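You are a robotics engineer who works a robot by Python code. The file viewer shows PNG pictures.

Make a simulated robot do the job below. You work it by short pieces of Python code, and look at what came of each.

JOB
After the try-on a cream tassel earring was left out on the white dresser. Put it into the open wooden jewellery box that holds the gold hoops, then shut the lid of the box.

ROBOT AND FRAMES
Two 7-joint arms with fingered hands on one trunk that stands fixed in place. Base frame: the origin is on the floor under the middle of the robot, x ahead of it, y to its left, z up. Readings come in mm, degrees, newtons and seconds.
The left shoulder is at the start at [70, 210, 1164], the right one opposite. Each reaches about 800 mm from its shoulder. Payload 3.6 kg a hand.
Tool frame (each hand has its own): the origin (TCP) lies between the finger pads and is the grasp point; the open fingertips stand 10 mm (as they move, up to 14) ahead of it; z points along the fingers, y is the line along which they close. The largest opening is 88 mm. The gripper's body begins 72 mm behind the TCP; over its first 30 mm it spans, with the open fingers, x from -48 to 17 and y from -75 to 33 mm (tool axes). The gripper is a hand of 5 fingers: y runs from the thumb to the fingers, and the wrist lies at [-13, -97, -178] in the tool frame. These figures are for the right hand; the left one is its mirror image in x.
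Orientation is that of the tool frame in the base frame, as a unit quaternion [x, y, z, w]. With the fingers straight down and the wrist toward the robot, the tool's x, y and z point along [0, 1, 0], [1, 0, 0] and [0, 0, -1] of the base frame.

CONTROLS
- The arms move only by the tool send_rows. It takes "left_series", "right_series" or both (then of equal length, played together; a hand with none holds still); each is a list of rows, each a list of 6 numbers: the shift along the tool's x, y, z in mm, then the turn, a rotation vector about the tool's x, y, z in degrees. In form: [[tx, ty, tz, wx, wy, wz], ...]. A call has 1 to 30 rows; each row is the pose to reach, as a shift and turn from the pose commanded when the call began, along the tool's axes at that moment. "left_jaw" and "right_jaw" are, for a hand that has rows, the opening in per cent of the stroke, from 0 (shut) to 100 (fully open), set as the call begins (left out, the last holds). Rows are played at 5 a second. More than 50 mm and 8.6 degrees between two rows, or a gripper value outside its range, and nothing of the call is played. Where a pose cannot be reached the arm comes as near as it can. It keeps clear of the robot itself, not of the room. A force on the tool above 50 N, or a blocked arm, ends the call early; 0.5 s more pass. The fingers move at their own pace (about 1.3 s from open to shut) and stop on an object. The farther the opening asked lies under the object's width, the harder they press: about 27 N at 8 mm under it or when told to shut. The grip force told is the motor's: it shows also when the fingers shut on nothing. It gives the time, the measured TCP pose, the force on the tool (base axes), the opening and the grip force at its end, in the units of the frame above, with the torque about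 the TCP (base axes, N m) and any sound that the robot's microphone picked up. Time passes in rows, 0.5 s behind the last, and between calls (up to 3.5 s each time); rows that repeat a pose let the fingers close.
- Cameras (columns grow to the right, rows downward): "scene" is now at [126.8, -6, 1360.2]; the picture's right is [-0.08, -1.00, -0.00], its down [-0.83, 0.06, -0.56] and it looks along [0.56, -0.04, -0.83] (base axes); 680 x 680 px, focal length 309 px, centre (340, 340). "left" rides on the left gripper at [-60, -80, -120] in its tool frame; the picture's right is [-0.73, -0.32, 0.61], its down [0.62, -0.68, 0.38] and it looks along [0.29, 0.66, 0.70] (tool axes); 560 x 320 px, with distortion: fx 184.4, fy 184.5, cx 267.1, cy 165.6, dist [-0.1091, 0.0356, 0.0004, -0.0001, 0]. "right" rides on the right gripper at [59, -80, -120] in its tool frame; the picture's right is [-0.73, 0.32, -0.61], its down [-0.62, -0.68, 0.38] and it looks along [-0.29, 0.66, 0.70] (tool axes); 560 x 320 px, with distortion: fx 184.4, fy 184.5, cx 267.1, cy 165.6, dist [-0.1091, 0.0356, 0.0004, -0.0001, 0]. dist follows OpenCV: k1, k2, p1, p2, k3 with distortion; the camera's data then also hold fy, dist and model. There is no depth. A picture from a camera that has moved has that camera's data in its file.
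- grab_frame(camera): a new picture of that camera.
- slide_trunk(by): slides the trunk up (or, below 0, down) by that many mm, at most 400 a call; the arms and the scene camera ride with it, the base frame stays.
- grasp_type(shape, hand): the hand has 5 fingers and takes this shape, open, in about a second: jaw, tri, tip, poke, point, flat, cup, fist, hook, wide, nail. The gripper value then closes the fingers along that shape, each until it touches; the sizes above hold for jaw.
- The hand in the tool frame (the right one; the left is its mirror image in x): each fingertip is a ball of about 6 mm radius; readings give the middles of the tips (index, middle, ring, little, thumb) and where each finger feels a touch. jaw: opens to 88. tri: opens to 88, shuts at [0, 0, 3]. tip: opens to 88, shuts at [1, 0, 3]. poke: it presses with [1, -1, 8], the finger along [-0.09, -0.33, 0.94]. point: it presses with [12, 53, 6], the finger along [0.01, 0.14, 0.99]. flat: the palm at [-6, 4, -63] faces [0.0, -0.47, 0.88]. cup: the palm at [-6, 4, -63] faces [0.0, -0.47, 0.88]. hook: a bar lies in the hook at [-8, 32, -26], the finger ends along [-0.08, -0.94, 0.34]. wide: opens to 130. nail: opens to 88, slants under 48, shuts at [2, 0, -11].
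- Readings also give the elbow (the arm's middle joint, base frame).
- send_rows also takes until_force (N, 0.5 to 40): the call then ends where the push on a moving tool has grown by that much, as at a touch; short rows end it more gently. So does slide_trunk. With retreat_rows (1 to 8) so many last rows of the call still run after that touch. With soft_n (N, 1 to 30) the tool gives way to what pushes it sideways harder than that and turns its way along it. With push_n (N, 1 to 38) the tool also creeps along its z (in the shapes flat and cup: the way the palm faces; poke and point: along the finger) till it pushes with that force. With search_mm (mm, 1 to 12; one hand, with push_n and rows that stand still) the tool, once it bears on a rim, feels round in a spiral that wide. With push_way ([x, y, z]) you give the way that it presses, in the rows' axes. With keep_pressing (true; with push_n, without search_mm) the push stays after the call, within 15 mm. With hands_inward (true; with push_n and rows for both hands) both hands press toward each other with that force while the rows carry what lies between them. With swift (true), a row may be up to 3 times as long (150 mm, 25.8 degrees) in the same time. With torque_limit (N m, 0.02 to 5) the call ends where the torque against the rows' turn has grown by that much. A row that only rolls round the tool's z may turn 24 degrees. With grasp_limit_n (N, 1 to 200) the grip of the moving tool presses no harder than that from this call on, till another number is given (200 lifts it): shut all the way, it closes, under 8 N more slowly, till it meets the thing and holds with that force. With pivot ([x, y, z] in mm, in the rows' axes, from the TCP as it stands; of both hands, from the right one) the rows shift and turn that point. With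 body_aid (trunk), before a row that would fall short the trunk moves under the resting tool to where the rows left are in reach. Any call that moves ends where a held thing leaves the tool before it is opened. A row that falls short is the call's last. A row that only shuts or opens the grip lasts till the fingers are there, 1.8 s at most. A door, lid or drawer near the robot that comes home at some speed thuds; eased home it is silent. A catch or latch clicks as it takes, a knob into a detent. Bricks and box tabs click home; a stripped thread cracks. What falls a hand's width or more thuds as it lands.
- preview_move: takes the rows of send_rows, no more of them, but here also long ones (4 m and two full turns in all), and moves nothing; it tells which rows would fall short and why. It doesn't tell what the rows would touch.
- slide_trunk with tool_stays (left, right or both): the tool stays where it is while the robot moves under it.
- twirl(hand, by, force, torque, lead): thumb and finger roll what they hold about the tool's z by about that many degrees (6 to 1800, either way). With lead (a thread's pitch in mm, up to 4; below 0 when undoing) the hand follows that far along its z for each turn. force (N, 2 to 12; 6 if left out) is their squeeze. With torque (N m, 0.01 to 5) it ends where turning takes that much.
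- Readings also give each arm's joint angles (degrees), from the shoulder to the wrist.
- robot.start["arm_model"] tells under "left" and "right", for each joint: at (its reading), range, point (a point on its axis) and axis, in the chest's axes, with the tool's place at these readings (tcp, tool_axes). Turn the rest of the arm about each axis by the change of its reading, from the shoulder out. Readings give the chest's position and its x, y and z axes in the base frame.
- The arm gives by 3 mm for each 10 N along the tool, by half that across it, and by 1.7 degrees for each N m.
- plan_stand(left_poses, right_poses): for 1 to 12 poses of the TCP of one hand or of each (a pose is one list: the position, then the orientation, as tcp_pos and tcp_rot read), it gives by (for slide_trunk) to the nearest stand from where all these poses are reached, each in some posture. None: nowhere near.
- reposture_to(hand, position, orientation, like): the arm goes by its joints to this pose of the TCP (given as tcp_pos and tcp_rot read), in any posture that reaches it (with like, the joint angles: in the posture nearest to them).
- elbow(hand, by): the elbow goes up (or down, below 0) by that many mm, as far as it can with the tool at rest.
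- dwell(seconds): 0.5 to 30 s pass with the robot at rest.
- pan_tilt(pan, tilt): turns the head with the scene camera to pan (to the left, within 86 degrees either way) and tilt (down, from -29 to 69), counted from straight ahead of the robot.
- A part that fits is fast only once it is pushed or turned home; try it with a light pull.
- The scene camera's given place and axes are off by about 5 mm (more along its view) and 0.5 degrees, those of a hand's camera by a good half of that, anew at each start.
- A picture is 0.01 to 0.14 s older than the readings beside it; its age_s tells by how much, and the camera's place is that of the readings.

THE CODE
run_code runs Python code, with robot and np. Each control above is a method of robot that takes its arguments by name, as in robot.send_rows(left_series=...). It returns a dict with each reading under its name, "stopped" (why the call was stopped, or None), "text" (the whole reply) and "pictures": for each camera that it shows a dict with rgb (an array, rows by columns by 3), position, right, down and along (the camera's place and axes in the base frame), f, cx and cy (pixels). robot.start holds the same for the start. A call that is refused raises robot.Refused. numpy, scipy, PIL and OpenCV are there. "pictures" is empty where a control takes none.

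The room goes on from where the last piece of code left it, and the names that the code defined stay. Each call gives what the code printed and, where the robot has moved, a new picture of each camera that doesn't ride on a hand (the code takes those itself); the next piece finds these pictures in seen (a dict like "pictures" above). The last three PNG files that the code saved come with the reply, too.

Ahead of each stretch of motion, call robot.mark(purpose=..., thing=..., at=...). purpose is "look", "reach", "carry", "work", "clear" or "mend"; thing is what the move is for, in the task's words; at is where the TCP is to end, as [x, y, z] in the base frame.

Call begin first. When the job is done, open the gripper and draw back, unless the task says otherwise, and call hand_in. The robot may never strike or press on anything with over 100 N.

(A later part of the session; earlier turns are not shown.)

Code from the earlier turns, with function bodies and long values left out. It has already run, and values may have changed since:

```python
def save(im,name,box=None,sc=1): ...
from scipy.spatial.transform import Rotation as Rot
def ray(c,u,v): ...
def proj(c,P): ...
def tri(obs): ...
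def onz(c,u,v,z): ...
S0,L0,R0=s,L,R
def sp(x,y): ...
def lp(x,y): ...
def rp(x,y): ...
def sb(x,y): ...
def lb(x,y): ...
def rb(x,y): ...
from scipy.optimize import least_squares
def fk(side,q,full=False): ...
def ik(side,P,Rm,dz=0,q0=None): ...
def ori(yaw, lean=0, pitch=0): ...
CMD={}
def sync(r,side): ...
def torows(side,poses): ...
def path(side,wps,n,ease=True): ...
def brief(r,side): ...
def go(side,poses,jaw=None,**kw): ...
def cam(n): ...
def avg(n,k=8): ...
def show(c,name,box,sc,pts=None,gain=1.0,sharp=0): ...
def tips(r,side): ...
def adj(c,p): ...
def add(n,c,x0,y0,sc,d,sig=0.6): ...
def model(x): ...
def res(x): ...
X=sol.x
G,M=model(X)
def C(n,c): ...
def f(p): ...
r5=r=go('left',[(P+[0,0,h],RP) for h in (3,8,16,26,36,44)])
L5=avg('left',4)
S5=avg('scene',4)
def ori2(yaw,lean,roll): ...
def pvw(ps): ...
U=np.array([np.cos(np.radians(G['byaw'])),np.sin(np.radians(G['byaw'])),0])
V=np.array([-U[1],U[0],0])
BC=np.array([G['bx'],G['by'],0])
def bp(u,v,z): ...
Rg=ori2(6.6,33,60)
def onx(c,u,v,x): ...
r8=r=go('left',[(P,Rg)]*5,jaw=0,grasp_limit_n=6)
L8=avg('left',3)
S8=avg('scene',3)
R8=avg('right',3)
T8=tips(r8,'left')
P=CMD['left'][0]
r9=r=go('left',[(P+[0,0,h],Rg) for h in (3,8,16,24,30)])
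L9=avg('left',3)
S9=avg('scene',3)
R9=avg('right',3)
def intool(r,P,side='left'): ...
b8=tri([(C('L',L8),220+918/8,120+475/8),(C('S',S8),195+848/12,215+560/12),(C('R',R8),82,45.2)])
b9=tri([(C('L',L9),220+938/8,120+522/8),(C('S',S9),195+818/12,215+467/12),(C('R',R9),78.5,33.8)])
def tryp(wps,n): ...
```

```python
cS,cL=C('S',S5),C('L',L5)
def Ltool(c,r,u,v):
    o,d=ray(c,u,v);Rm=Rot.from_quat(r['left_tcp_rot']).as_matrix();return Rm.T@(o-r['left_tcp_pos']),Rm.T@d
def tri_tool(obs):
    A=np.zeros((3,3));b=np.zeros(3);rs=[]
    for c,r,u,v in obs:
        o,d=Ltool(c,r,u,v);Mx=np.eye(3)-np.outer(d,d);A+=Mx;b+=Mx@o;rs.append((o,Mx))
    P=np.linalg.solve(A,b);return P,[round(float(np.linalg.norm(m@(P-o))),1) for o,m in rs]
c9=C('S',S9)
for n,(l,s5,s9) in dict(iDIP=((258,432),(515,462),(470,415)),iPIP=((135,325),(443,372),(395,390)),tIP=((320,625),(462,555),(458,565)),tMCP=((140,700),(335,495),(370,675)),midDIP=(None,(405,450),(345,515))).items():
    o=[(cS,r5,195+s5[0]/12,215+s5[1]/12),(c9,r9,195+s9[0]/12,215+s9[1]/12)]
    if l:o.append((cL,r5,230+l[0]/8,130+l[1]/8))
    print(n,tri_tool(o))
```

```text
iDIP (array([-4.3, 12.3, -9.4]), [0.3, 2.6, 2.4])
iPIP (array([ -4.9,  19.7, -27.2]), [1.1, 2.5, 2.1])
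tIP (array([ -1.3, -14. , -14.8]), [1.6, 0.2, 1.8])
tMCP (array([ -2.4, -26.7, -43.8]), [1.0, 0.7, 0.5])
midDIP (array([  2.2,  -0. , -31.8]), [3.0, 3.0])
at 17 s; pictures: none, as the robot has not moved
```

```python
best=None
for yaw,lean in ((61,27),(60,28),(60,30),(58,30)):
    wps=[([690,172,943],ori2(12,31,30)),([682,70,965],ori2(30,29,3)),(bp(-24,-4,950),ori2(46,34,0)),(bp(-20,0,872),ori2(yaw-3,lean+2,0))]
    ps=path('left',wps,24)
    t=pvw(ps+[(bp(-19,0,845),ori2(yaw-1,lean+1,0)),(bp(-18,0,820),ori2(yaw,lean,0))]);print(yaw,lean,t[:200])
    if t.startswith('every') and best is None: best=(yaw,lean,ps)
yaw,lean,ps=best
st=[(np.linalg.norm(ps[i+1][0]-ps[i][0]),np.degrees(Rot.from_matrix(ps[i][1].T@ps[i+1][1]).magnitude())) for i in range(len(ps)-1)];print(np.max(st,0))
HK=np.array([-1,-1.3,3.8])+88*np.array([-48,-6,29.5])/56.7
for P,Rm in ps:
    h=P+Rm@HK;print(P,'box uv',np.array([(P-BC)@U,(P-BC)@V]),'hook',np.array([(h-BC)@U,(h-BC)@V,h[2]]))
```

```text
61 27 every row is in reach
60 28 every row is in reach
60 30 every row is in reach
58 30 every row is in reach
[36.6  6.6]
[693.1 188.2 900.6] box uv [-110.1  236.2] hook [-63.5 158.7 891. ]
[693.  187.9 905.3] box uv [-110.1  235.8] hook [-63.5 158.3 895.5]
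[692.7 187.1 910.9] box uv [-109.9  235. ] hook [-63.2 157.6 901.1]
[692.4 185.7 917.3] box uv [-109.5  233.6] hook [-62.6 156.3 907.3]
[692.  183.5 923.9] box uv [-108.9  231.5] hook [-61.4 154.6 914.1]
[691.4 180.6 930.7] box uv [-108.   228.7] hook [-59.6 152.3 921.1]
[690.8 176.8 937. ] box uv [-106.9  225. ] hook [-57.1 149.5 927.9]
[690.1 172.3 942.7] box uv [-105.4  220.7] hook [-53.8 146.3 934.2]
[689.2 164.6 947.9] box uv [-102.6  213.4] hook [-48.4 140.8 940. ]
[688.2 150.7 953.2] box uv [-97.1 200.7] hook [-39.6 130.6 945.5]
[686.9 132.  958. ] box uv [-89.5 183.5] hook [-28.4 116.6 950.4]
[685.4 110.1 962. ] box uv [-80.7 163.4] hook [-16.  100.  954.2]
[683.6  86.9 964.4] box uv [-71.6 142. ] hook [ -3.4  82.3 956.7]
[681.3  63.7 965. ] box uv [-62.9 120.3] hook [  8.4  64.3 957.9]
[676.4  32.1 963.9] box uv [-52.6  90.1] hook [ 21.7  38.  958.4]
[670.   -3.8 961.7] box uv [-41.7  55.3] hook [ 35.5   7.3 958.2]
[663.9 -35.7 958.5] box uv [-32.3  24.2] hook [ 47.4 -19.5 957. ]
[659.7 -57.2 954.4] box uv [-26.1   3.2] hook [ 55.8 -36.4 954.6]
[658.2 -64.5 949.9] box uv [-24.  -4.] hook [ 59.7 -39.6 951. ]
[658.6 -64.5 938.9] box uv [-23.7  -3.8] hook [ 61.6 -35.4 939.4]
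[659.4 -64.3 920.8] box uv [-23.   -3.2] hook [ 63.7 -30.6 919.6]
[660.8 -63.9 901.6] box uv [-22.   -2.3] hook [ 65.8 -25.6 898.3]
[662.2 -63.4 884.7] box uv [-21.   -1.1] hook [ 67.6 -21.2 879.4]
[663.6 -62.9 872. ] box uv [-20.  -0.] hook [ 69.  -17.5 865.2]
at 17 s; pictures: scene
```

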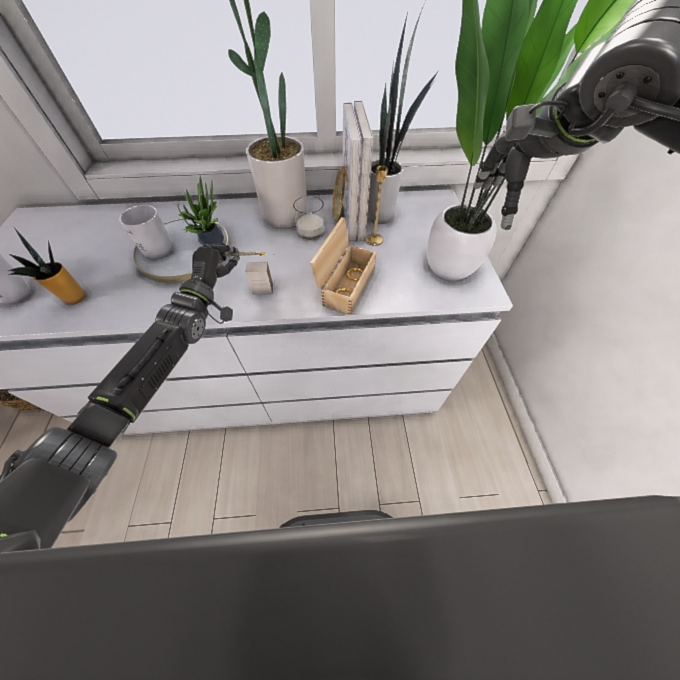

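```python
robot.mark(purpose='carry',thing='cream tassel earring',at=[664,-63,872])
r10=r=go('left',ps)
L10=avg('left',3);S10=avg('scene',3);R10=avg('right',3)
def boxpts():
    o=[]
    for u in (-1,1):
        for v in (-1,1):
            o+=[bp(u*G['bl']/2,v*G['bw']/2,G['z0']+G['bh']),bp(u*(G['bl']/2-6.3),v*(G['bw']/2-6.3),G['z0']+G['bh'])]
    return np.array(o+[M['lNi'],M['lFi']])
show(L10,'l.png',(160,60,460,320),4,proj(C('L',L10),boxpts()),1.3,1.0)
show(S10,'z.png',(270,190,400,325),8,proj(C('S',S10),boxpts()),1.15,0.4)
show(R10,'r.png',(50,20,230,180),6,proj(C('R',R10),boxpts()),1.3,.5)
```

```text
t 23.0 stopped None
  tcp_pos [662.6, -64.6, 870.8]
  tcp_rot [0.266, 0.931, -0.069, 0.24]
  ft_force [0.2, 0.4, 0.0]
  torque [0.04, 0.03, 0.02]
  opening 0.1
  finger_force 5.5
  fingertips [[-0.8, 5.1, 4.0], [8.1, -2.1, -49.4], [20.7, -4.3, -54.9], [30.6, -5.4, -58.4], [-0.7, -6.8, 3.0]]
  joint angles [74.0, -8.0, -92.2, 50.4, 31.0, -79.5, 136.6]
  left_touch [[-1.2, 0.4, 3.9], None, None, None, [-1.5, -4.3, 2.9]]
at 23 s; pictures: scene, l.png, z.png, r.png
```

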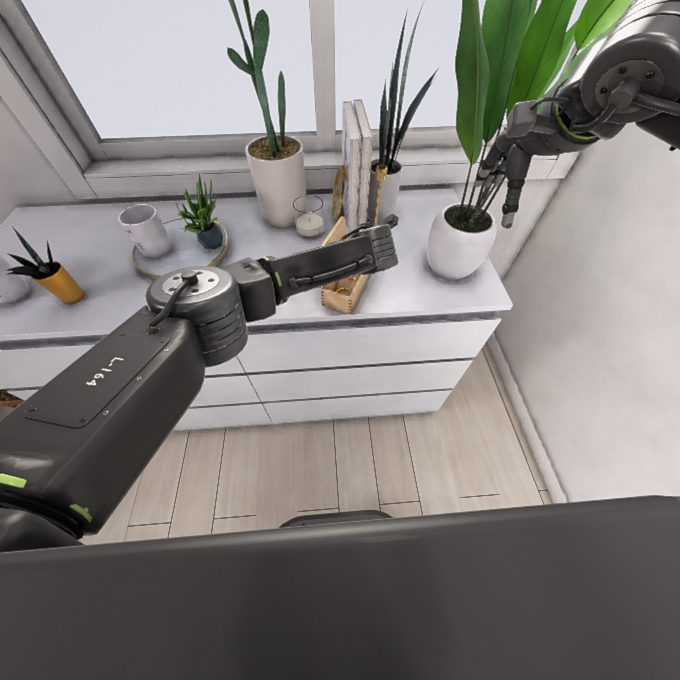

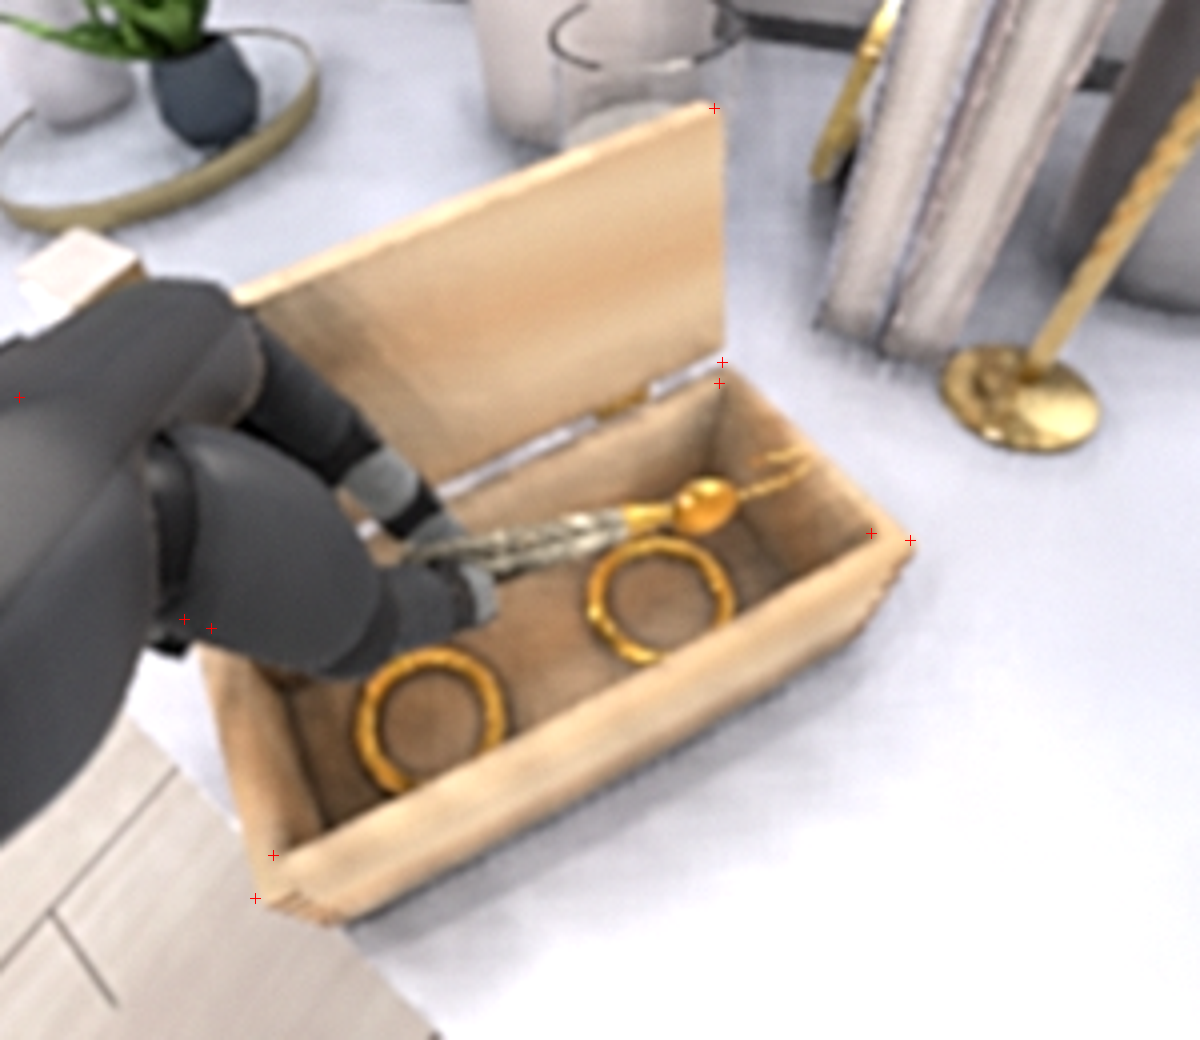

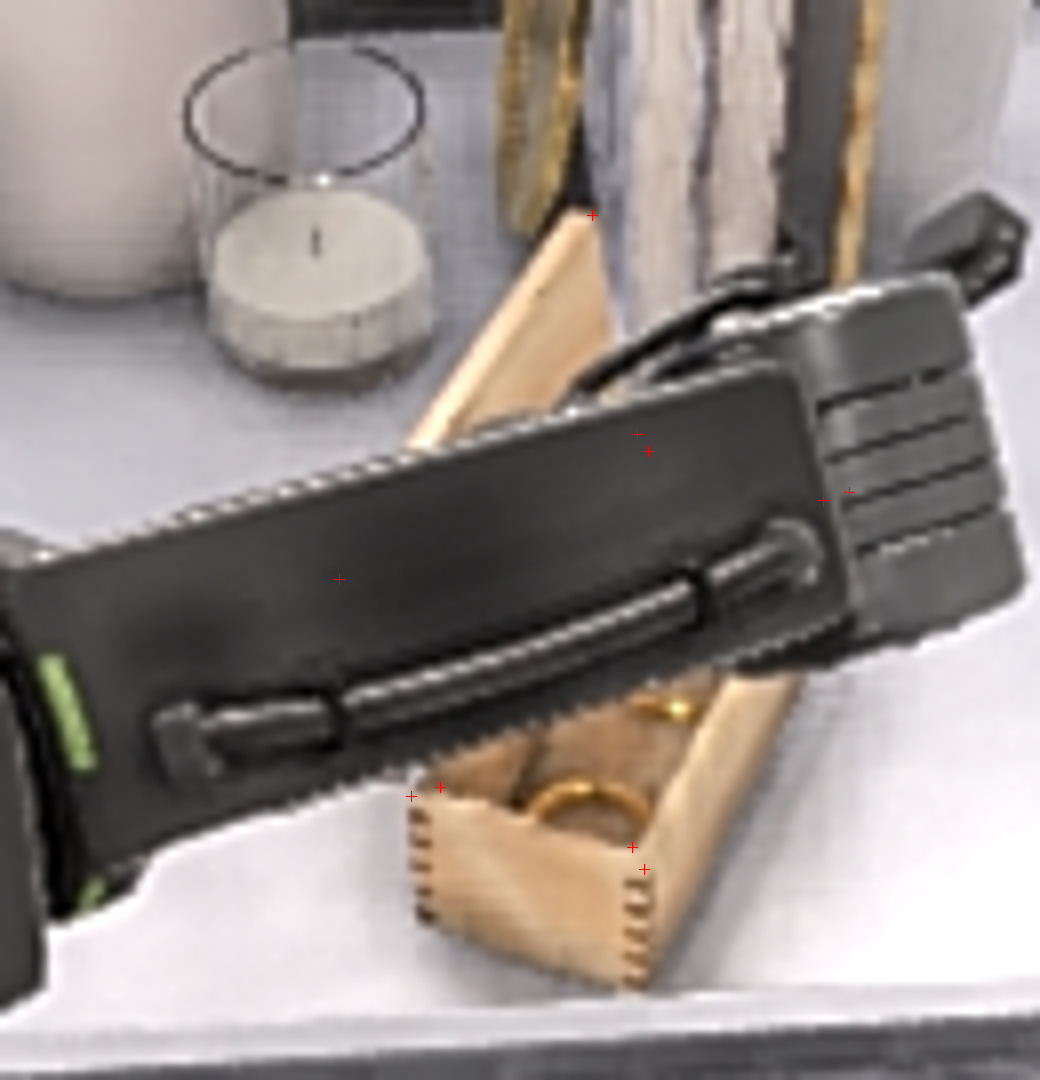

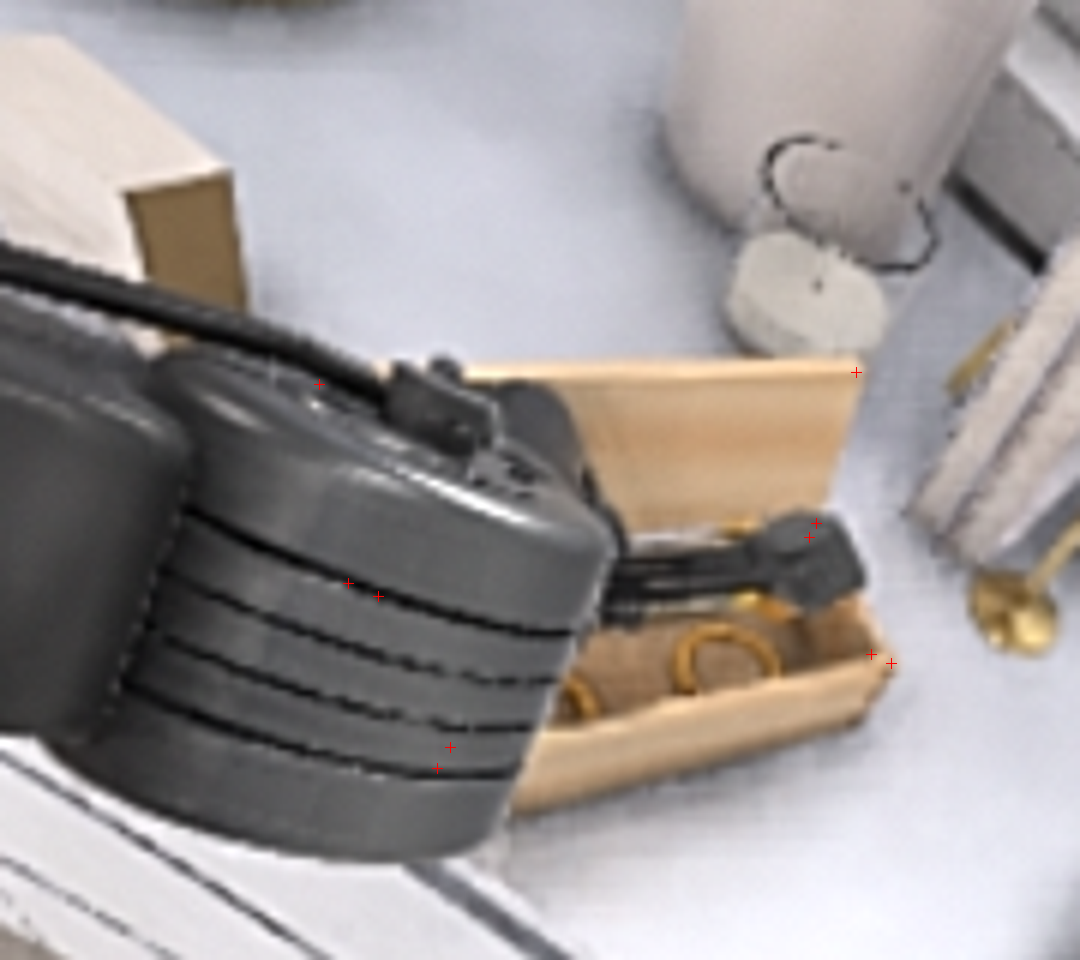

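```python
Rb=ori2(61,27,0)
Pb=bp(-18,0.7,819)
robot.mark(purpose='carry',thing='cream tassel earring',at=[round(float(x)) for x in Pb])
ps=path('left',[(bp(-19,0.7,845),ori2(60.5,27.5,0)),(Pb,Rb)],9)
print(pvw(ps))
r11=r=go('left',ps,until_force=2.5)
p=np.array(r['left_tcp_pos']);print('uv',(p-BC)@U,(p-BC)@V)
L11=avg('left',3);R11=avg('right',3)
show(L11,'l.png',(160,60,460,320),4,proj(C('L',L11),boxpts()),1.3,1.0)
show(R11,'r.png',(50,20,230,180),6,proj(C('R',R11),boxpts()),1.3,.5)
```

```text
every row is in reach
t 26.2 stopped None
  tcp_pos [668.5, -64.3, 818.1]
  tcp_rot [0.241, 0.941, -0.059, 0.229]
  ft_force [0.5, 0.4, -0.2]
  torque [0.02, -0.03, 0.0]
  opening 0.1
  finger_force 5.6
  fingertips [[-0.8, 5.1, 4.0], [8.1, -2.1, -49.4], [20.7, -4.3, -54.9], [30.6, -5.4, -58.4], [0.4, -7.5, 3.8]]
  joint angles [68.2, -17.7, -93.6, 29.0, 29.6, -70.6, 135.1]
  left_touch [[-1.0, 1.8, 4.0], None, None, None, [0.5, -4.1, 3.2]]
uv -15.007924049305394 0.9778100416243658
at 26 s; pictures: scene, l.png, r.png
```

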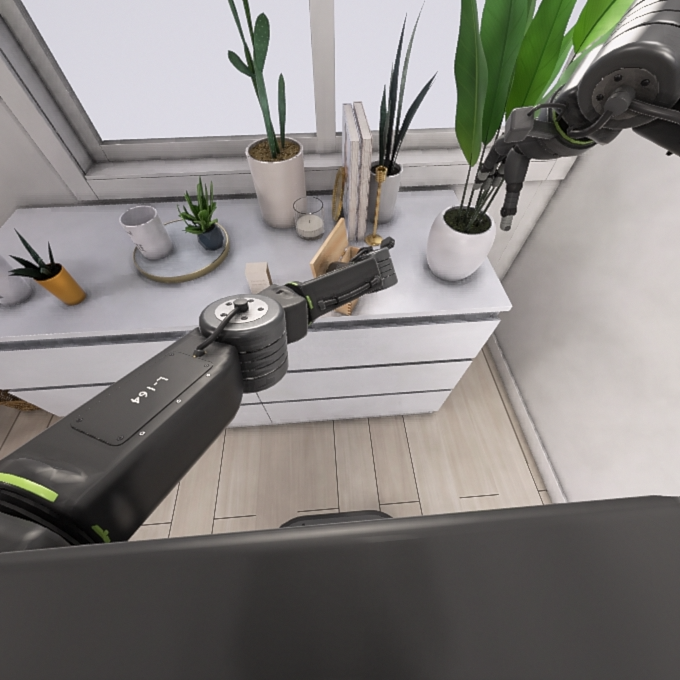

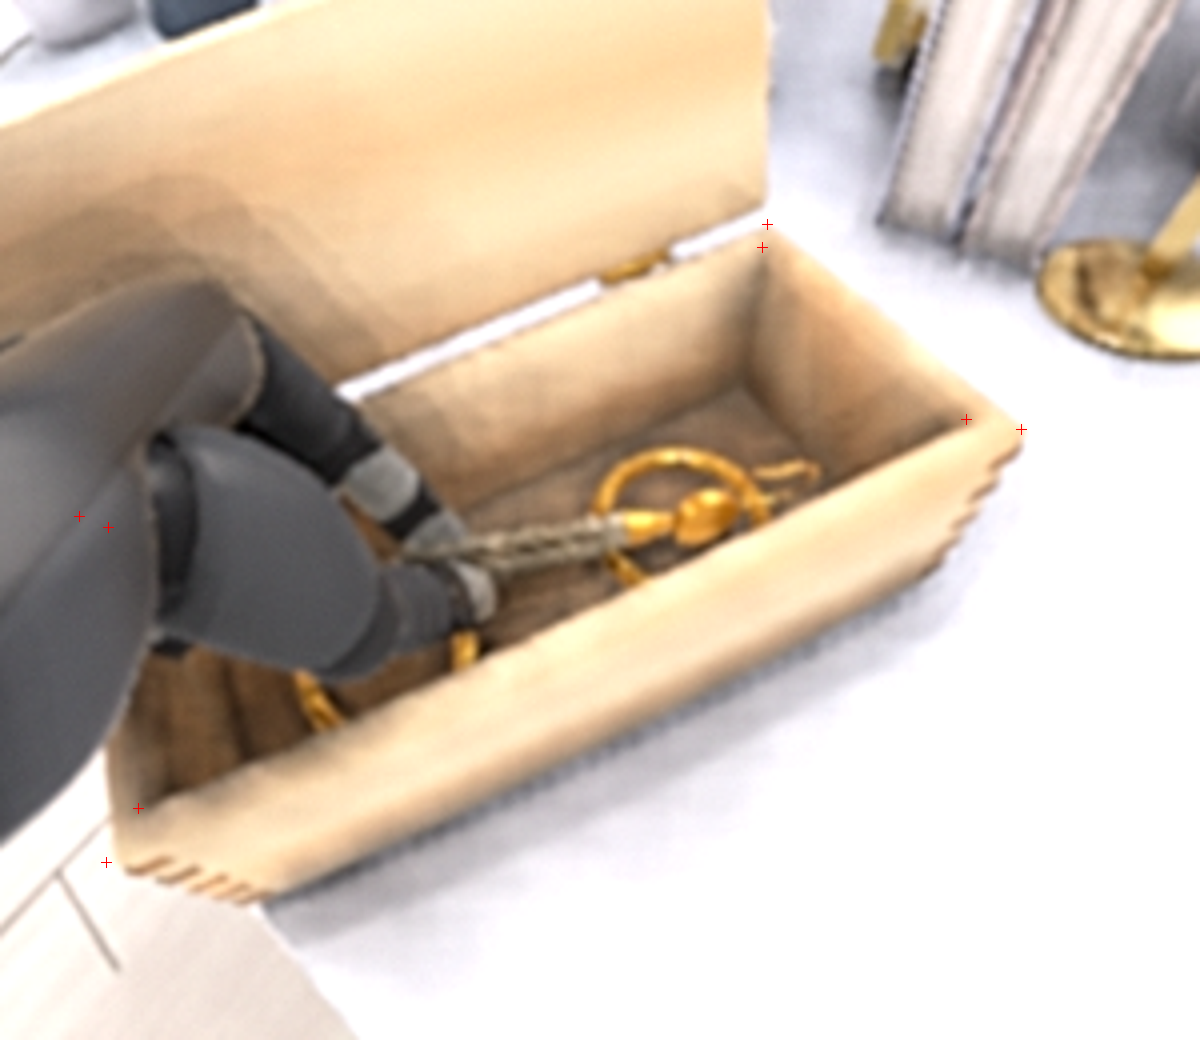

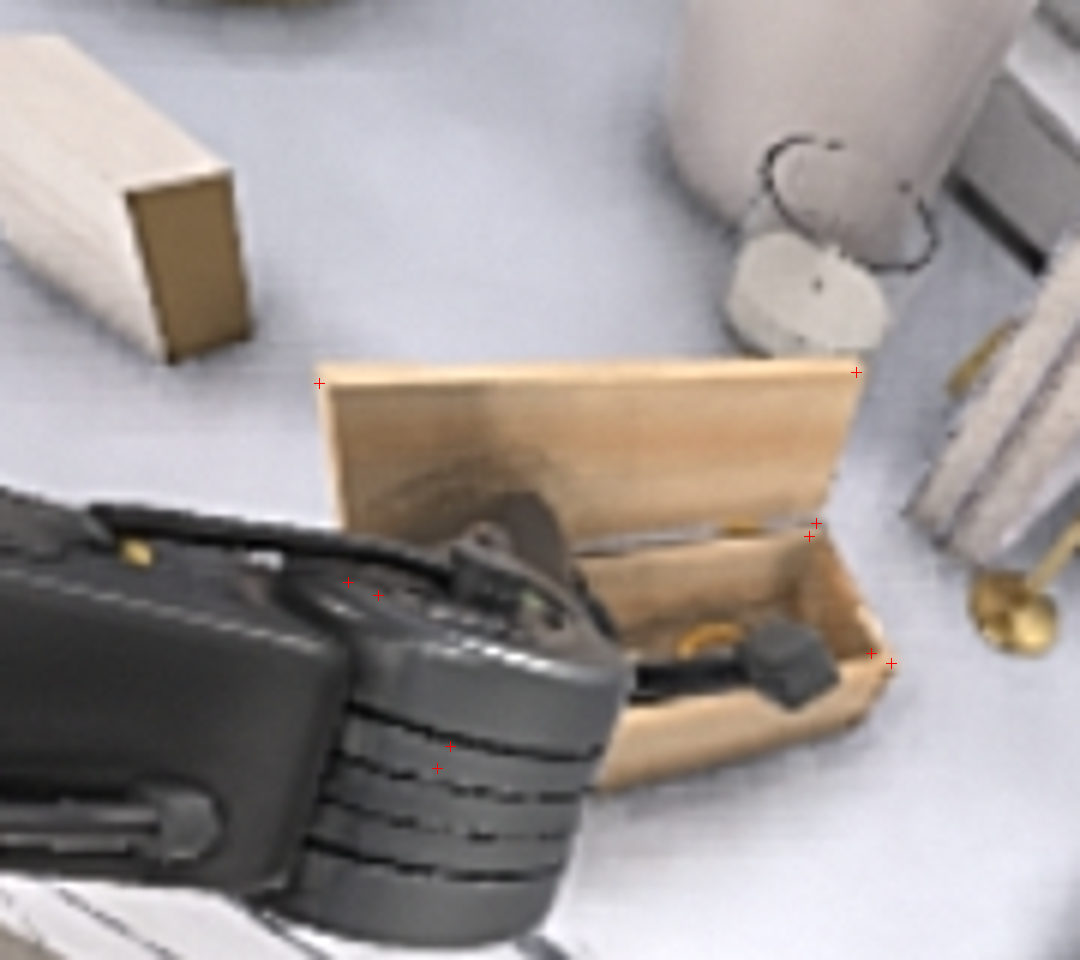

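```python
robot.mark(purpose='clear',thing='cream tassel earring',at=[663,-63,880])
P0,R0c=CMD['left']
ps=[(P0,R0c),(P0,R0c)]+path('left',[(bp(-19,0.7,845),ori2(60.5,27.5,0)),(bp(-21,0,880),ori2(57,30,0))],6)
r12=r=go('left',ps,jaw=12)
print([l for l in r['text'].split('\n') if 'sound' in l or 'hear' in l or 'micro' in l])
L12=avg('left',3)
show(L12,'l.png',(160,60,460,320),4,None,1.3,1.0)
print('wall',onz(S0,493,365,0),onz(S0,545,495,0))
```

```text
t 29.3 stopped None
  tcp_pos [662.6, -63.7, 878.5]
  tcp_rot [0.275, 0.926, -0.071, 0.249]
  ft_force [-0.8, 0.3, -0.5]
  torque [0.0, 0.01, -0.01]
  opening 8.7
  finger_force 0.0
  fingertips [[0.1, 11.3, 3.8], [6.8, -2.9, -39.0], [20.9, -5.9, -47.2], [31.3, -7.8, -51.8], [-0.5, -12.5, 3.2]]
  joint angles [74.7, -6.3, -93.0, 53.6, 30.9, -79.4, 137.6]
[]
wall [ 832.3 -832.4    0. ] [ 240.3 -830.8    0. ]
at 29 s; pictures: scene, l.png
```

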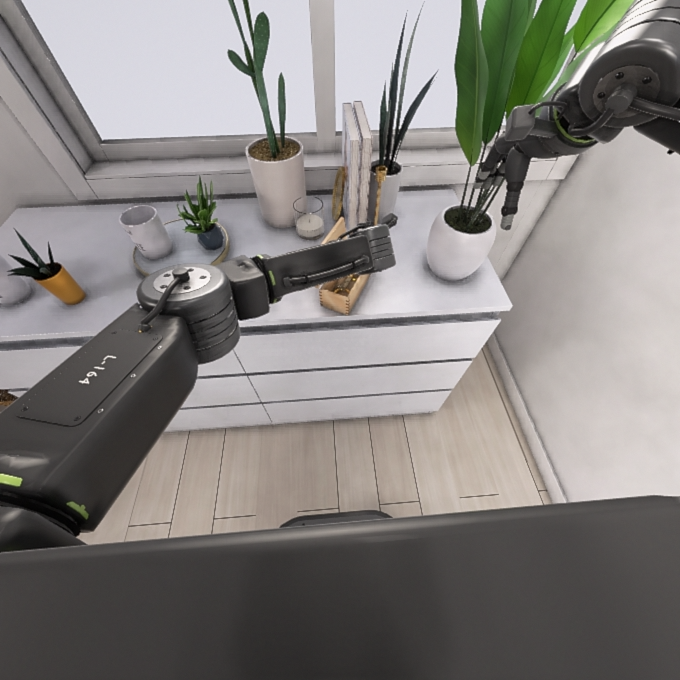

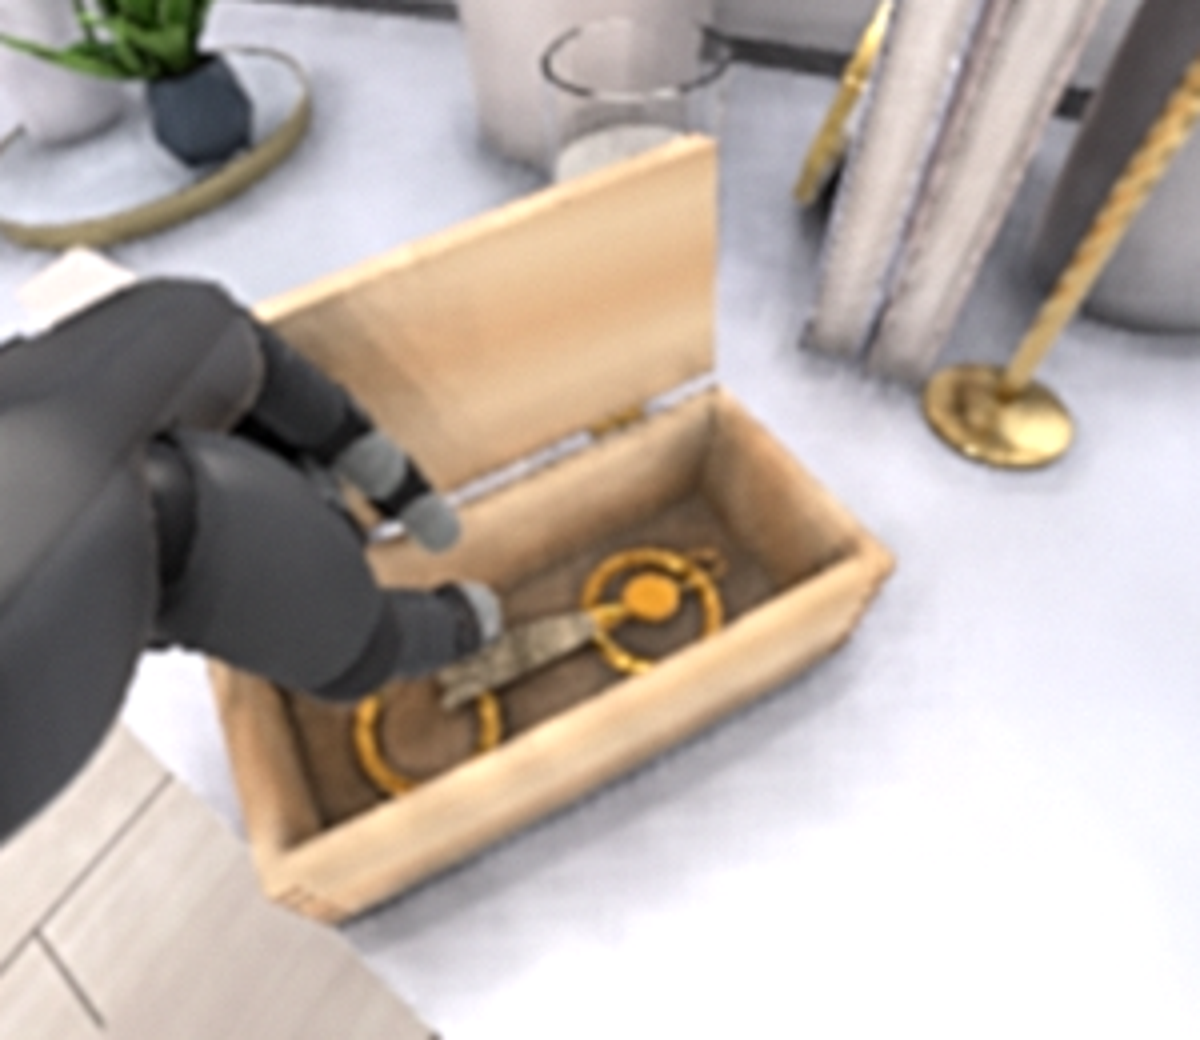

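```python
add('L',L10,160,60,4,dict(bFR=(918,545),bNR=(265,902),lFi=(724,110),bFL=(726,366),bnr=(338,925,1)),1.0)
add('L',L12,160,60,4,dict(bFR=(896,562),bNR=(268,895),lFi=(716,145),lFo=(697,132),bFL=(720,388),bnr=(338,920,1)),1.0)
add('R',R11,50,20,6,dict(lNi=(321,381),lNo=(317,365),lFi=(862,372),lFo=(858,357)),.8)
sol=least_squares(res,X,loss='soft_l1');X=sol.x;G,M2=model(X);M.update(M2)
print({k:round(float(v),1) for k,v in G.items()});print(np.round(X[:18].reshape(3,6),2).tolist())
U=np.array([np.cos(np.radians(G['byaw'])),np.sin(np.radians(G['byaw'])),0]);V=np.array([-U[1],U[0],0]);BC=np.array([G['bx'],G['by'],0])
def uvz(P):P=np.array(P);return np.array([(P-BC)@U,(P-BC)@V,P[2]])
print(uvz(M['lNi']),uvz(M['lNo']),'rim',G['z0']+G['bh'])
YAW=90+G['byaw']
PV=np.array([G['bw']/2+2.7,G['z0']+G['bh']+0.8])
def lidpt(u,th,rho,eta):
    t=np.radians(th);q=PV+rho*np.array([-np.cos(t),np.sin(t)])+eta*np.array([np.sin(t),np.cos(t)]);return bp(u,q[0],q[1])
print(uvz(lidpt(0,G['lang'],75.5,-.5)),uvz(lidpt(0,G['lang'],75.5,6.8)))
sync(r12,'right')
for lean in (0,10):
  for u in (-25,-45):
    ps=path('right',[(lidpt(u,100.7,100,3),ori2(YAW,lean,5))],14)
    ps+=[(lidpt(u,th,69,3),ori2(YAW,lean,ro)) for th,ro in ((100.7,5),(85,12),(70,22),(50,33),(30,45),(12,50))]+[(bp(u,-40,848),ori2(YAW,lean,50))]
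    print(lean,u,robot.preview_move(right_series=torows('right',ps))['text'][:300])
    q=r12['right_joint angles']
    for P,Rm in ps[::4]+ps[-1:]:
        q,e=ik('right',P,Rm,0,q);print('   ',q,round(e,1))
```

```text
{'z0': 782.9, 'kx': 690.2, 'ky': 149.8, 'kyaw': -0.3, 'kw': 48.8, 'kd': 31.8, 'kh': 74.8, 'bx': 682.0, 'by': -72.8, 'byaw': -27.6, 'bl': 173.1, 'bw': 72.5, 'bh': 53.5, 'lang': 100.7, 'lw': 73.0, 'lt': 7.4, 'hv': 2.5, 'hz': 4.7}
[[0.1, 1.34, -3.06, 0.2, -0.06, 0.22], [-2.7, -1.18, -1.68, -0.25, 0.59, 0.12], [-1.12, -0.91, 0.09, -0.06, 0.02, 0.17]]
[-86.5  52.2 912.9] [-86.5  59.5 911.6] rim 836.3974131741138
[  0.   52.4 911.5] [ -0.   59.6 910.1]
0 -25 right hand would fall short: row 9, 10, 11, 12, 13, 14, 15, 16, 17, 18, 19, 20, 21 (row 9: joint 7 at its end (1 is at the shoulder); short by 7.0 mm and 1.0 degrees; another posture of the arm reaches the last pose; with body_aid the robot looks for a place from which the rows are in reach)
right f
    [ 122.8   61.8 -106.8  114.3  -99.8   71.1 -127.3] 0.0
    [ 112.2   51.2 -106.5  104.7  -99.3   55.5 -140.5] 0.0
    [  95.3   34.   -98.6   81.7  -90.    44.5 -172. ] 4.4
    [  97.5   18.8 -116.1   71.4  -90.    24.3 -172. ] 49.7
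    [  96.4   16.8 -138.4   56.7 -150.8  -30.4 -103.4] 0.0
    [  71.4   28.8 -116.9   49.6 -136.4  -51.3 -138. ] 0.0
    [  71.4   28.8 -116.9   49.6 -136.4  -51.3 -138. ] 0.0
0 -45 right hand would fall short: row 9, 10, 11, 12, 13, 14, 15, 16, 17, 18, 19, 20, 21 (row 9: the arm would meet the other arm; short by 16.0 mm and 3.0 degrees; another posture of the arm reaches the last pose; with body_aid the robot looks for a place from which the rows are in reach)
right fingertip
    [ 122.9   61.8 -106.9  114.5  -99.8   71.1 -127.2] 0.0
    [ 112.6   51.4 -106.7  106.1  -99.8   55.8 -139.1] 0.0
    [  95.7   34.5  -99.1   83.9  -89.6   44.5 -171.5] 0.0
    [  97.5   19.4 -114.9   73.9  -90.    25.7 -172. ] 42.8
    [  98.6   18.5 -138.3   64.4 -147.3  -25.8 -107.6] 0.0
    [  72.2   31.9 -117.    58.2 -133.9  -47.6 -143.3] 0.0
    [  72.2   31.9 -117.    58.2 -133.9  -47.6 -143.3] 0.0
10 -25 right hand would fall short: row 10, 11, 12, 13, 14, 15, 16, 17, 18, 19, 20, 21 (row 10: joint 7 at its end (1 is at the shoulder); short by 10.0 mm and 2.0 degrees; another posture of the arm reaches the last pose; with body_aid the robot looks for a place from which the rows are in reach)
right fi
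    [ 123.    61.7 -107.1  114.5 -100.2   71.1 -127.1] 0.0
    [ 113.2   50.7 -107.7  106.5 -103.4   56.1 -137.8] 0.0
    [ 103.2   32.6 -110.7   85.3  -93.3   37.6 -166.1] 0.0
    [ 102.4   15.4 -125.6   71.7  -90.    18.5 -172. ] 31.4
    [  99.5   19.2 -138.4   68.1 -133.5  -16.5 -127.1] 0.0
    [  72.    33.4 -116.1   62.2 -123.1  -41.8 -159.1] 0.0
    [  71.4   33.6 -114.7   62.2 -124.4  -41.3 -158.6] 0.0
10 -45 right hand would fall short: row 9, 10, 11, 12, 13, 14, 15, 16, 17, 18, 19, 20, 21 (row 9: the arm would meet the other arm; short by 24.0 mm and 4.0 degrees; another posture of the arm reaches the last pose; with body_aid the robot looks for a place from which the rows are in reach)
right fingertip
    [ 123.2   61.7 -107.2  114.6 -100.2   71.2 -127. ] 0.0
    [ 113.5   51.  -107.8  107.9 -103.9   56.5 -136.5] 0.0
    [ 103.    33.4 -109.7   88.8  -97.1   38.7 -161.8] 0.0
    [ 102.6   16.  -124.3   74.3  -90.    20.  -172. ] 24.8
    [ 100.8   20.6 -137.6   74.3 -123.4  -12.9 -138.2] 0.0
    [  67.7   37.  -107.4   68.8 -128.   -36.1 -161.6] 0.0
    [  65.6   37.5 -103.4   68.8 -132.3  -34.7 -159.5] 0.0
at 29 s; pictures: scene
```

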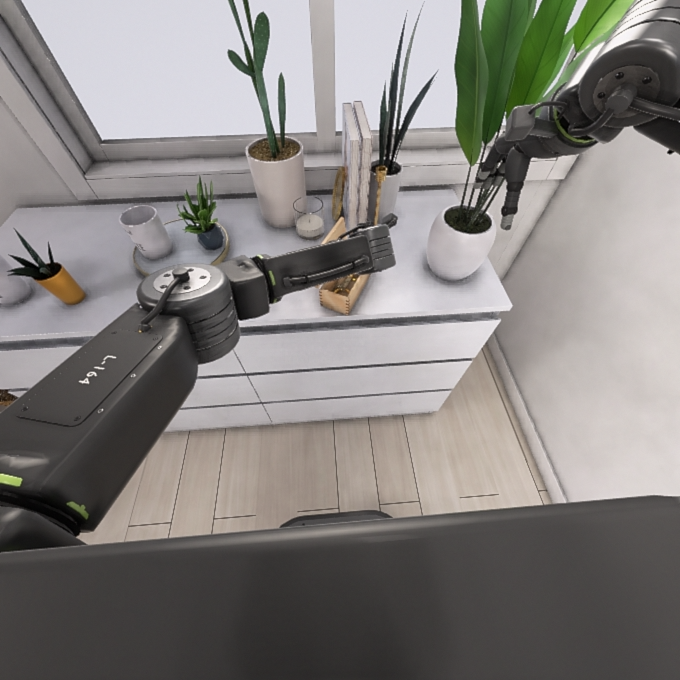

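```python
CH=np.array(r12['chest position']);CA=np.array(r12['chest axes']).T;print(CH)
def fkb(side,q):
    P,Rm,pts=fk(side,q,True);U_,_,Vt=np.linalg.svd(CA@Rm);return CH+CA@P,U_@Vt,[CH+CA@p for p in pts]
qR=np.array(r12['right_joint angles']);qL=np.array(r12['left_joint angles'])
print(fkb('right',qR)[0],r12['right_tcp_pos'],fkb('left',qL)[0],r12['left_tcp_pos'])
for lean in (0,-10,10):
  for u in (-40,):
    q=[96,20,-135,62,-145,-25,-110];print('lean',lean)
    for P,Rm in [(lidpt(u,100.7,100,3),ori2(YAW,lean,15))]+[(lidpt(u,th,69,3),ori2(YAW,lean,ro)) for th,ro in ((100.7,15),(70,24),(40,36),(12,45))]:
        q,e=ik('right',P,Rm,0,q);print('   ',q,round(e,1),fkb('right',q)[2][3])
```

```text
[   2.6   -1.4 1164.8]
[ 506.4 -251.3 1114.8] [510.1, -252.0, 1112.9] [659.7 -62.5 880.9] [662.6, -63.7, 878.5]
lean 0
    [ 101.9    6.4 -144.5   51.6 -158.4  -31.4  -84.5] 0.0 [ 374.4 -228.8 1204.4]
    [  98.     7.  -143.5   50.5 -157.9  -30.3  -88. ] 0.0 [ 376.1 -231.7 1184.2]
    [  95.8   20.2 -134.    62.8 -151.2  -26.3 -107.1] 0.0 [ 365.  -297.5 1174.4]
    [  84.1   30.6 -120.1   65.3 -147.2  -30.3 -125.3] 0.0 [ 343.2 -345.7 1121.3]
    [  73.2   31.7 -112.7   59.  -143.5  -40.2 -135.6] 0.0 [ 329.5 -349.4 1074.2]
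lean -10
    [  94.4    2.7 -144.3   32.9 -159.9  -49.5  -76.1] 0.0 [ 377.4 -208.9 1164.6]
    [  90.4    2.7 -143.8   30.6 -159.7  -49.3  -78.7] 0.0 [ 376.7 -208.6 1143.5]
    [  92.5   15.4 -136.8   48.7 -153.4  -42.8  -95.7] 0.0 [ 370.9 -273.8 1156.5]
    [  84.2   24.1 -126.8   51.8 -148.4  -46.3 -112.4] 0.0 [ 355.5 -315.5 1118. ]
    [  74.2   24.1 -120.9   43.3 -144.6  -56.  -121.4] 0.0 [ 344.5 -313.5 1071. ]
lean 10
    [ 105.7    8.3 -143.5   63.4 -155.4  -15.7  -94.1] 0.0 [ 370.3 -238.8 1224.8]
    [ 101.4    9.5 -141.6   62.5 -154.7  -14.4  -98.7] 0.0 [ 373.3 -244.4 1202.5]
    [  94.4   25.2 -126.2   73.  -151.   -10.2 -119.4] 0.0 [ 357.3 -320.9 1169.4]
    [  77.    36.3 -105.9   75.3 -149.8  -14.7 -138. ] 0.0 [ 324.5 -370.3 1097.2]
    [  64.5   37.1  -96.2   69.6 -146.8  -25.6 -148.5] 0.0 [ 304.5 -373.1 1048.8]
at 29 s; pictures: none, as the robot has not moved
```

```python
for u in (-70,-45):
  for yaw,lean,r0_,r1_ in ((55,35,0,0),(55,35,0,20),(50,40,0,25),(50,45,0,40),(62,50,0,45),(62,60,0,50),(45,35,0,30)):
    ps=[(bp(-30,5,925),ori2(50,35,0)),(lidpt(u,100.7,98,3),ori2(yaw,lean,r0_))]
    ps+=[(lidpt(u,th,67,3),ori2(yaw,lean,r0_+(r1_-r0_)*f)) for th,f in ((100.7,0),(85,.1),(70,.25),(50,.5),(30,.8),(12,1))]+[(bp(u,-40,848),ori2(yaw,lean,r1_))]
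    print(u,yaw,lean,r0_,r1_,pvw(ps)[:160])
```

```text
-70 55 35 0 0 every row is in reach
-70 55 35 0 20 every row is in reach
-70 50 40 0 25 left hand would fall short: row 8, 9 (row 8: joint 6, 7 at its end (1 is at the shoulder); short by 21.0 mm and 5.0 degrees; another posture of the arm reaches 
-70 50 45 0 40 left hand would fall short: row 6, 7, 8, 9 (row 6: joint 6, 7 at its end (1 is at the shoulder); short by 8.0 mm and 4.0 degrees; another posture of the arm rea
-70 62 50 0 45 left hand would fall short: row 4, 5, 6, 7, 8, 9 (row 4: joint 6, 7 at its end (1 is at the shoulder); short by 15.0 mm and 4.0 degrees; no clear posture reache
-70 62 60 0 50 left hand would fall short: row 2, 3, 4, 5, 6, 7, 8, 9 (row 2: joint 6, 7 at its end (1 is at the shoulder); short by 9.0 mm and 4.0 degrees; the last pose is i
-70 45 35 0 30 every row is in reach
-45 55 35 0 0 every row is in reach
-45 55 35 0 20 every row is in reach
-45 50 40 0 25 every row is in reach
-45 50 45 0 40 left hand would fall short: row 7, 8, 9 (row 7: joint 6, 7 at its end (1 is at the shoulder); short by 12.0 mm and 6.0 degrees; another posture of the arm reach
-45 62 50 0 45 left hand would fall short: row 5, 6, 7, 8, 9 (row 5: joint 6, 7 at its end (1 is at the shoulder); short by 12.0 mm and 4.0 degrees; no clear posture reaches t
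-45 62 60 0 50 left hand would fall short: row 9 (row 9: the arm would meet the robot's body; short by 14.0 mm and 0.0 degrees; the last pose is in reach with the trunk moved 
-45 45 35 0 30 every row is in reach
at 29 s; pictures: scene
```

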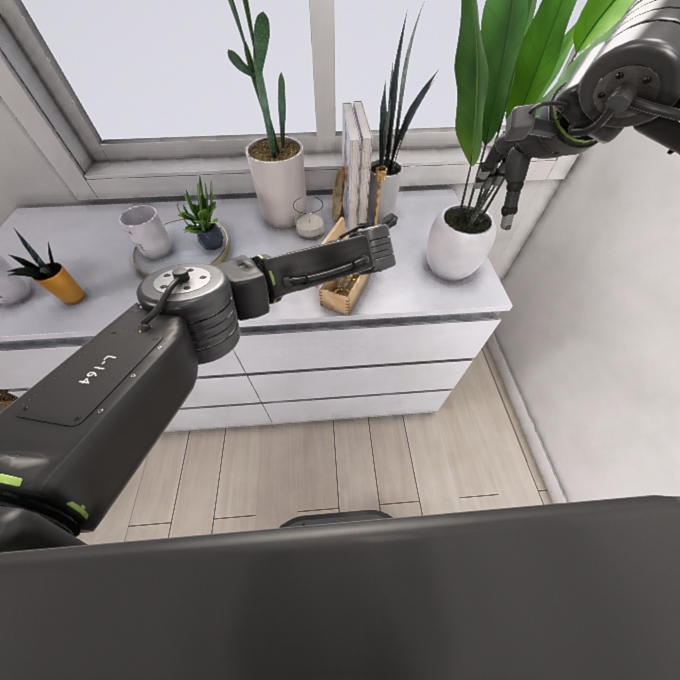

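```python
def handpts(w):
    d=(w-2.7)/2
    idx=[(-1,7.6+d,3.4,5.5),(-4,12+.8*d,-9.4,7),(-5,19.5+.55*d,-27,8),(-5,24,-66,10)]
    th=[(-.5,-7.8-d,3,6.3),(-1.3,-14.5-.85*d,-14.8,8.5),(-2.4,-27-.5*d,-44,11),(-5,-50,-80,16)]
    cur=[[(8,-3,-39,6),(7,8,-30,7),(8,24,-32,8),(10,26,-68,10)],[(21,-6,-46,6),(21,5,-36,7),(23,20,-37,8)],[(31,-7,-52,6),(33,2,-43,7),(37,14,-44,8)]]
    def dens(c):
        c=np.array(c,float);return np.concatenate([np.linspace(c[i],c[i+1],12) for i in range(len(c)-1)])
    return dict(index=dens(idx),thumb=dens(th),curl=np.concatenate([dens(c) for c in cur]))
def dbox(q,lo,hi):
    d=np.maximum(lo-q,q-hi);return np.linalg.norm(np.maximum(d,0),axis=1)+np.minimum(d.max(1),0)
RIM=G['z0']+G['bh']
def clear(P,Rm,w,th):
    o={}
    for k,c in handpts(w).items():
        W=P+c[:,:3]@Rm.T;q=np.c_[(W-BC)@U,(W-BC)@V,W[:,2]];t=np.radians(th)
        a=q[:,1:]-PV;ql=np.c_[q[:,0],a@[-np.cos(t),np.sin(t)],a@[np.sin(t),np.cos(t)]]
        o[k]=(dbox(ql,np.array([-86.5,2.7,-.5]),np.array([86.5,76.3,6.9]))-c[:,3]).min()
        o[k+'_box']=(dbox(q,np.array([-86.5,-36.3,780]),np.array([86.5,36.3,RIM]))-c[:,3]).min()
    return o
UL=-60
def Rl(th): return ori2(52,35,np.interp(th,[8,55,100.7],[22,10,0]))
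from scipy.optimize import brentq
def pose_thumb(th,w,rho,gap=0):
    Rm=Rl(th);tb=handpts(w)['thumb'][0,:3]
    f=lambda eta: clear(lidpt(UL,th,rho,eta)-Rm@tb,Rm,w,th)['thumb']-gap
    eta=brentq(f,-40,-4);return lidpt(UL,th,rho,eta)-Rm@tb,Rm
for th,w,rho,gap in ((100.7,20,65,6),(90,20,65,9),(80,20,65,4),(70,20,65,0),(60,20,66,0),(55,20,66,0),(50,38,67,0),(40,38,68,0),(30,38,70,0),(20,38,72,0),(14,38,74,0),(10,38,77,0)):
    P,Rm=pose_thumb(th,w,rho,gap);print(th,w,uvz(P),'ball',uvz(P+Rm@handpts(w)['thumb'][0,:3]),{k:round(float(v),1) for k,v in clear(P,Rm,w,th).items()})
```

```text
100.7 20 [-59.1  55.  905.6] ball [-60.   38.4 903.4] {'index': 6.2, 'index_box': 69.7, 'thumb': 6.0, 'thumb_box': 60.8, 'curl': 9.6, 'curl_box': 85.3}
90 20 [-59.2  39.6 905. ] ball [-60.   23.1 902.2] {'index': 3.8, 'index_box': 64.2, 'thumb': 9.0, 'thumb_box': 59.5, 'curl': 6.4, 'curl_box': 80.9}
80 20 [-59.2  33.3 902.8] ball [-60.   17.  899.3] {'index': 8.7, 'index_box': 61.2, 'thumb': 4.0, 'thumb_box': 56.6, 'curl': 7.9, 'curl_box': 78.0}
70 20 [-59.2  25.  899.5] ball [-60.    8.8 895.4] {'index': 10.4, 'index_box': 57.4, 'thumb': -0.0, 'thumb_box': 52.7, 'curl': 9.2, 'curl_box': 74.5}
60 20 [-59.2  13.3 894.1] ball [-60.   -2.7 889.4] {'index': 7.6, 'index_box': 52.5, 'thumb': -0.0, 'thumb_box': 46.7, 'curl': 8.4, 'curl_box': 69.3}
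55 20 [-59.2   8.1 890. ] ball [-60.   -7.8 885. ] {'index': 5.8, 'index_box': 48.8, 'thumb': -0.0, 'thumb_box': 42.3, 'curl': 7.6, 'curl_box': 65.3}
50 38 [-57.7  10.7 887.5] ball [-60.  -13.9 880.4] {'index': 18.6, 'index_box': 48.3, 'thumb': -0.0, 'thumb_box': 37.7, 'curl': 12.6, 'curl_box': 62.6}
40 38 [-57.7   1.8 878.2] ball [-60.  -22.3 870. ] {'index': 13.6, 'index_box': 40.1, 'thumb': 0.0, 'thumb_box': 27.3, 'curl': 11.9, 'curl_box': 53.5}
30 38 [-57.8  -5.4 868.4] ball [-60.  -29.2 859.1] {'index': 8.7, 'index_box': 31.5, 'thumb': 0.0, 'thumb_box': 16.4, 'curl': 11.4, 'curl_box': 43.9}
20 38 [-57.9 -10.7 857.4] ball [-60.  -34.1 847.1] {'index': 3.4, 'index_box': 21.6, 'thumb': -0.0, 'thumb_box': 4.4, 'curl': 9.6, 'curl_box': 33.1}
14 38 [-57.9 -13.4 851.7] ball [-60.  -36.5 840.7] {'index': 1.2, 'index_box': 16.5, 'thumb': -0.0, 'thumb_box': -2.0, 'curl': 9.1, 'curl_box': 27.5}
10 38 [-58.  -16.  850.8] ball [-60.  -38.9 839.5] {'index': 2.6, 'index_box': 16.1, 'thumb': 0.0, 'thumb_box': -2.3, 'curl': 11.1, 'curl_box': 26.7}
at 29 s; pictures: none, as the robot has not moved
```

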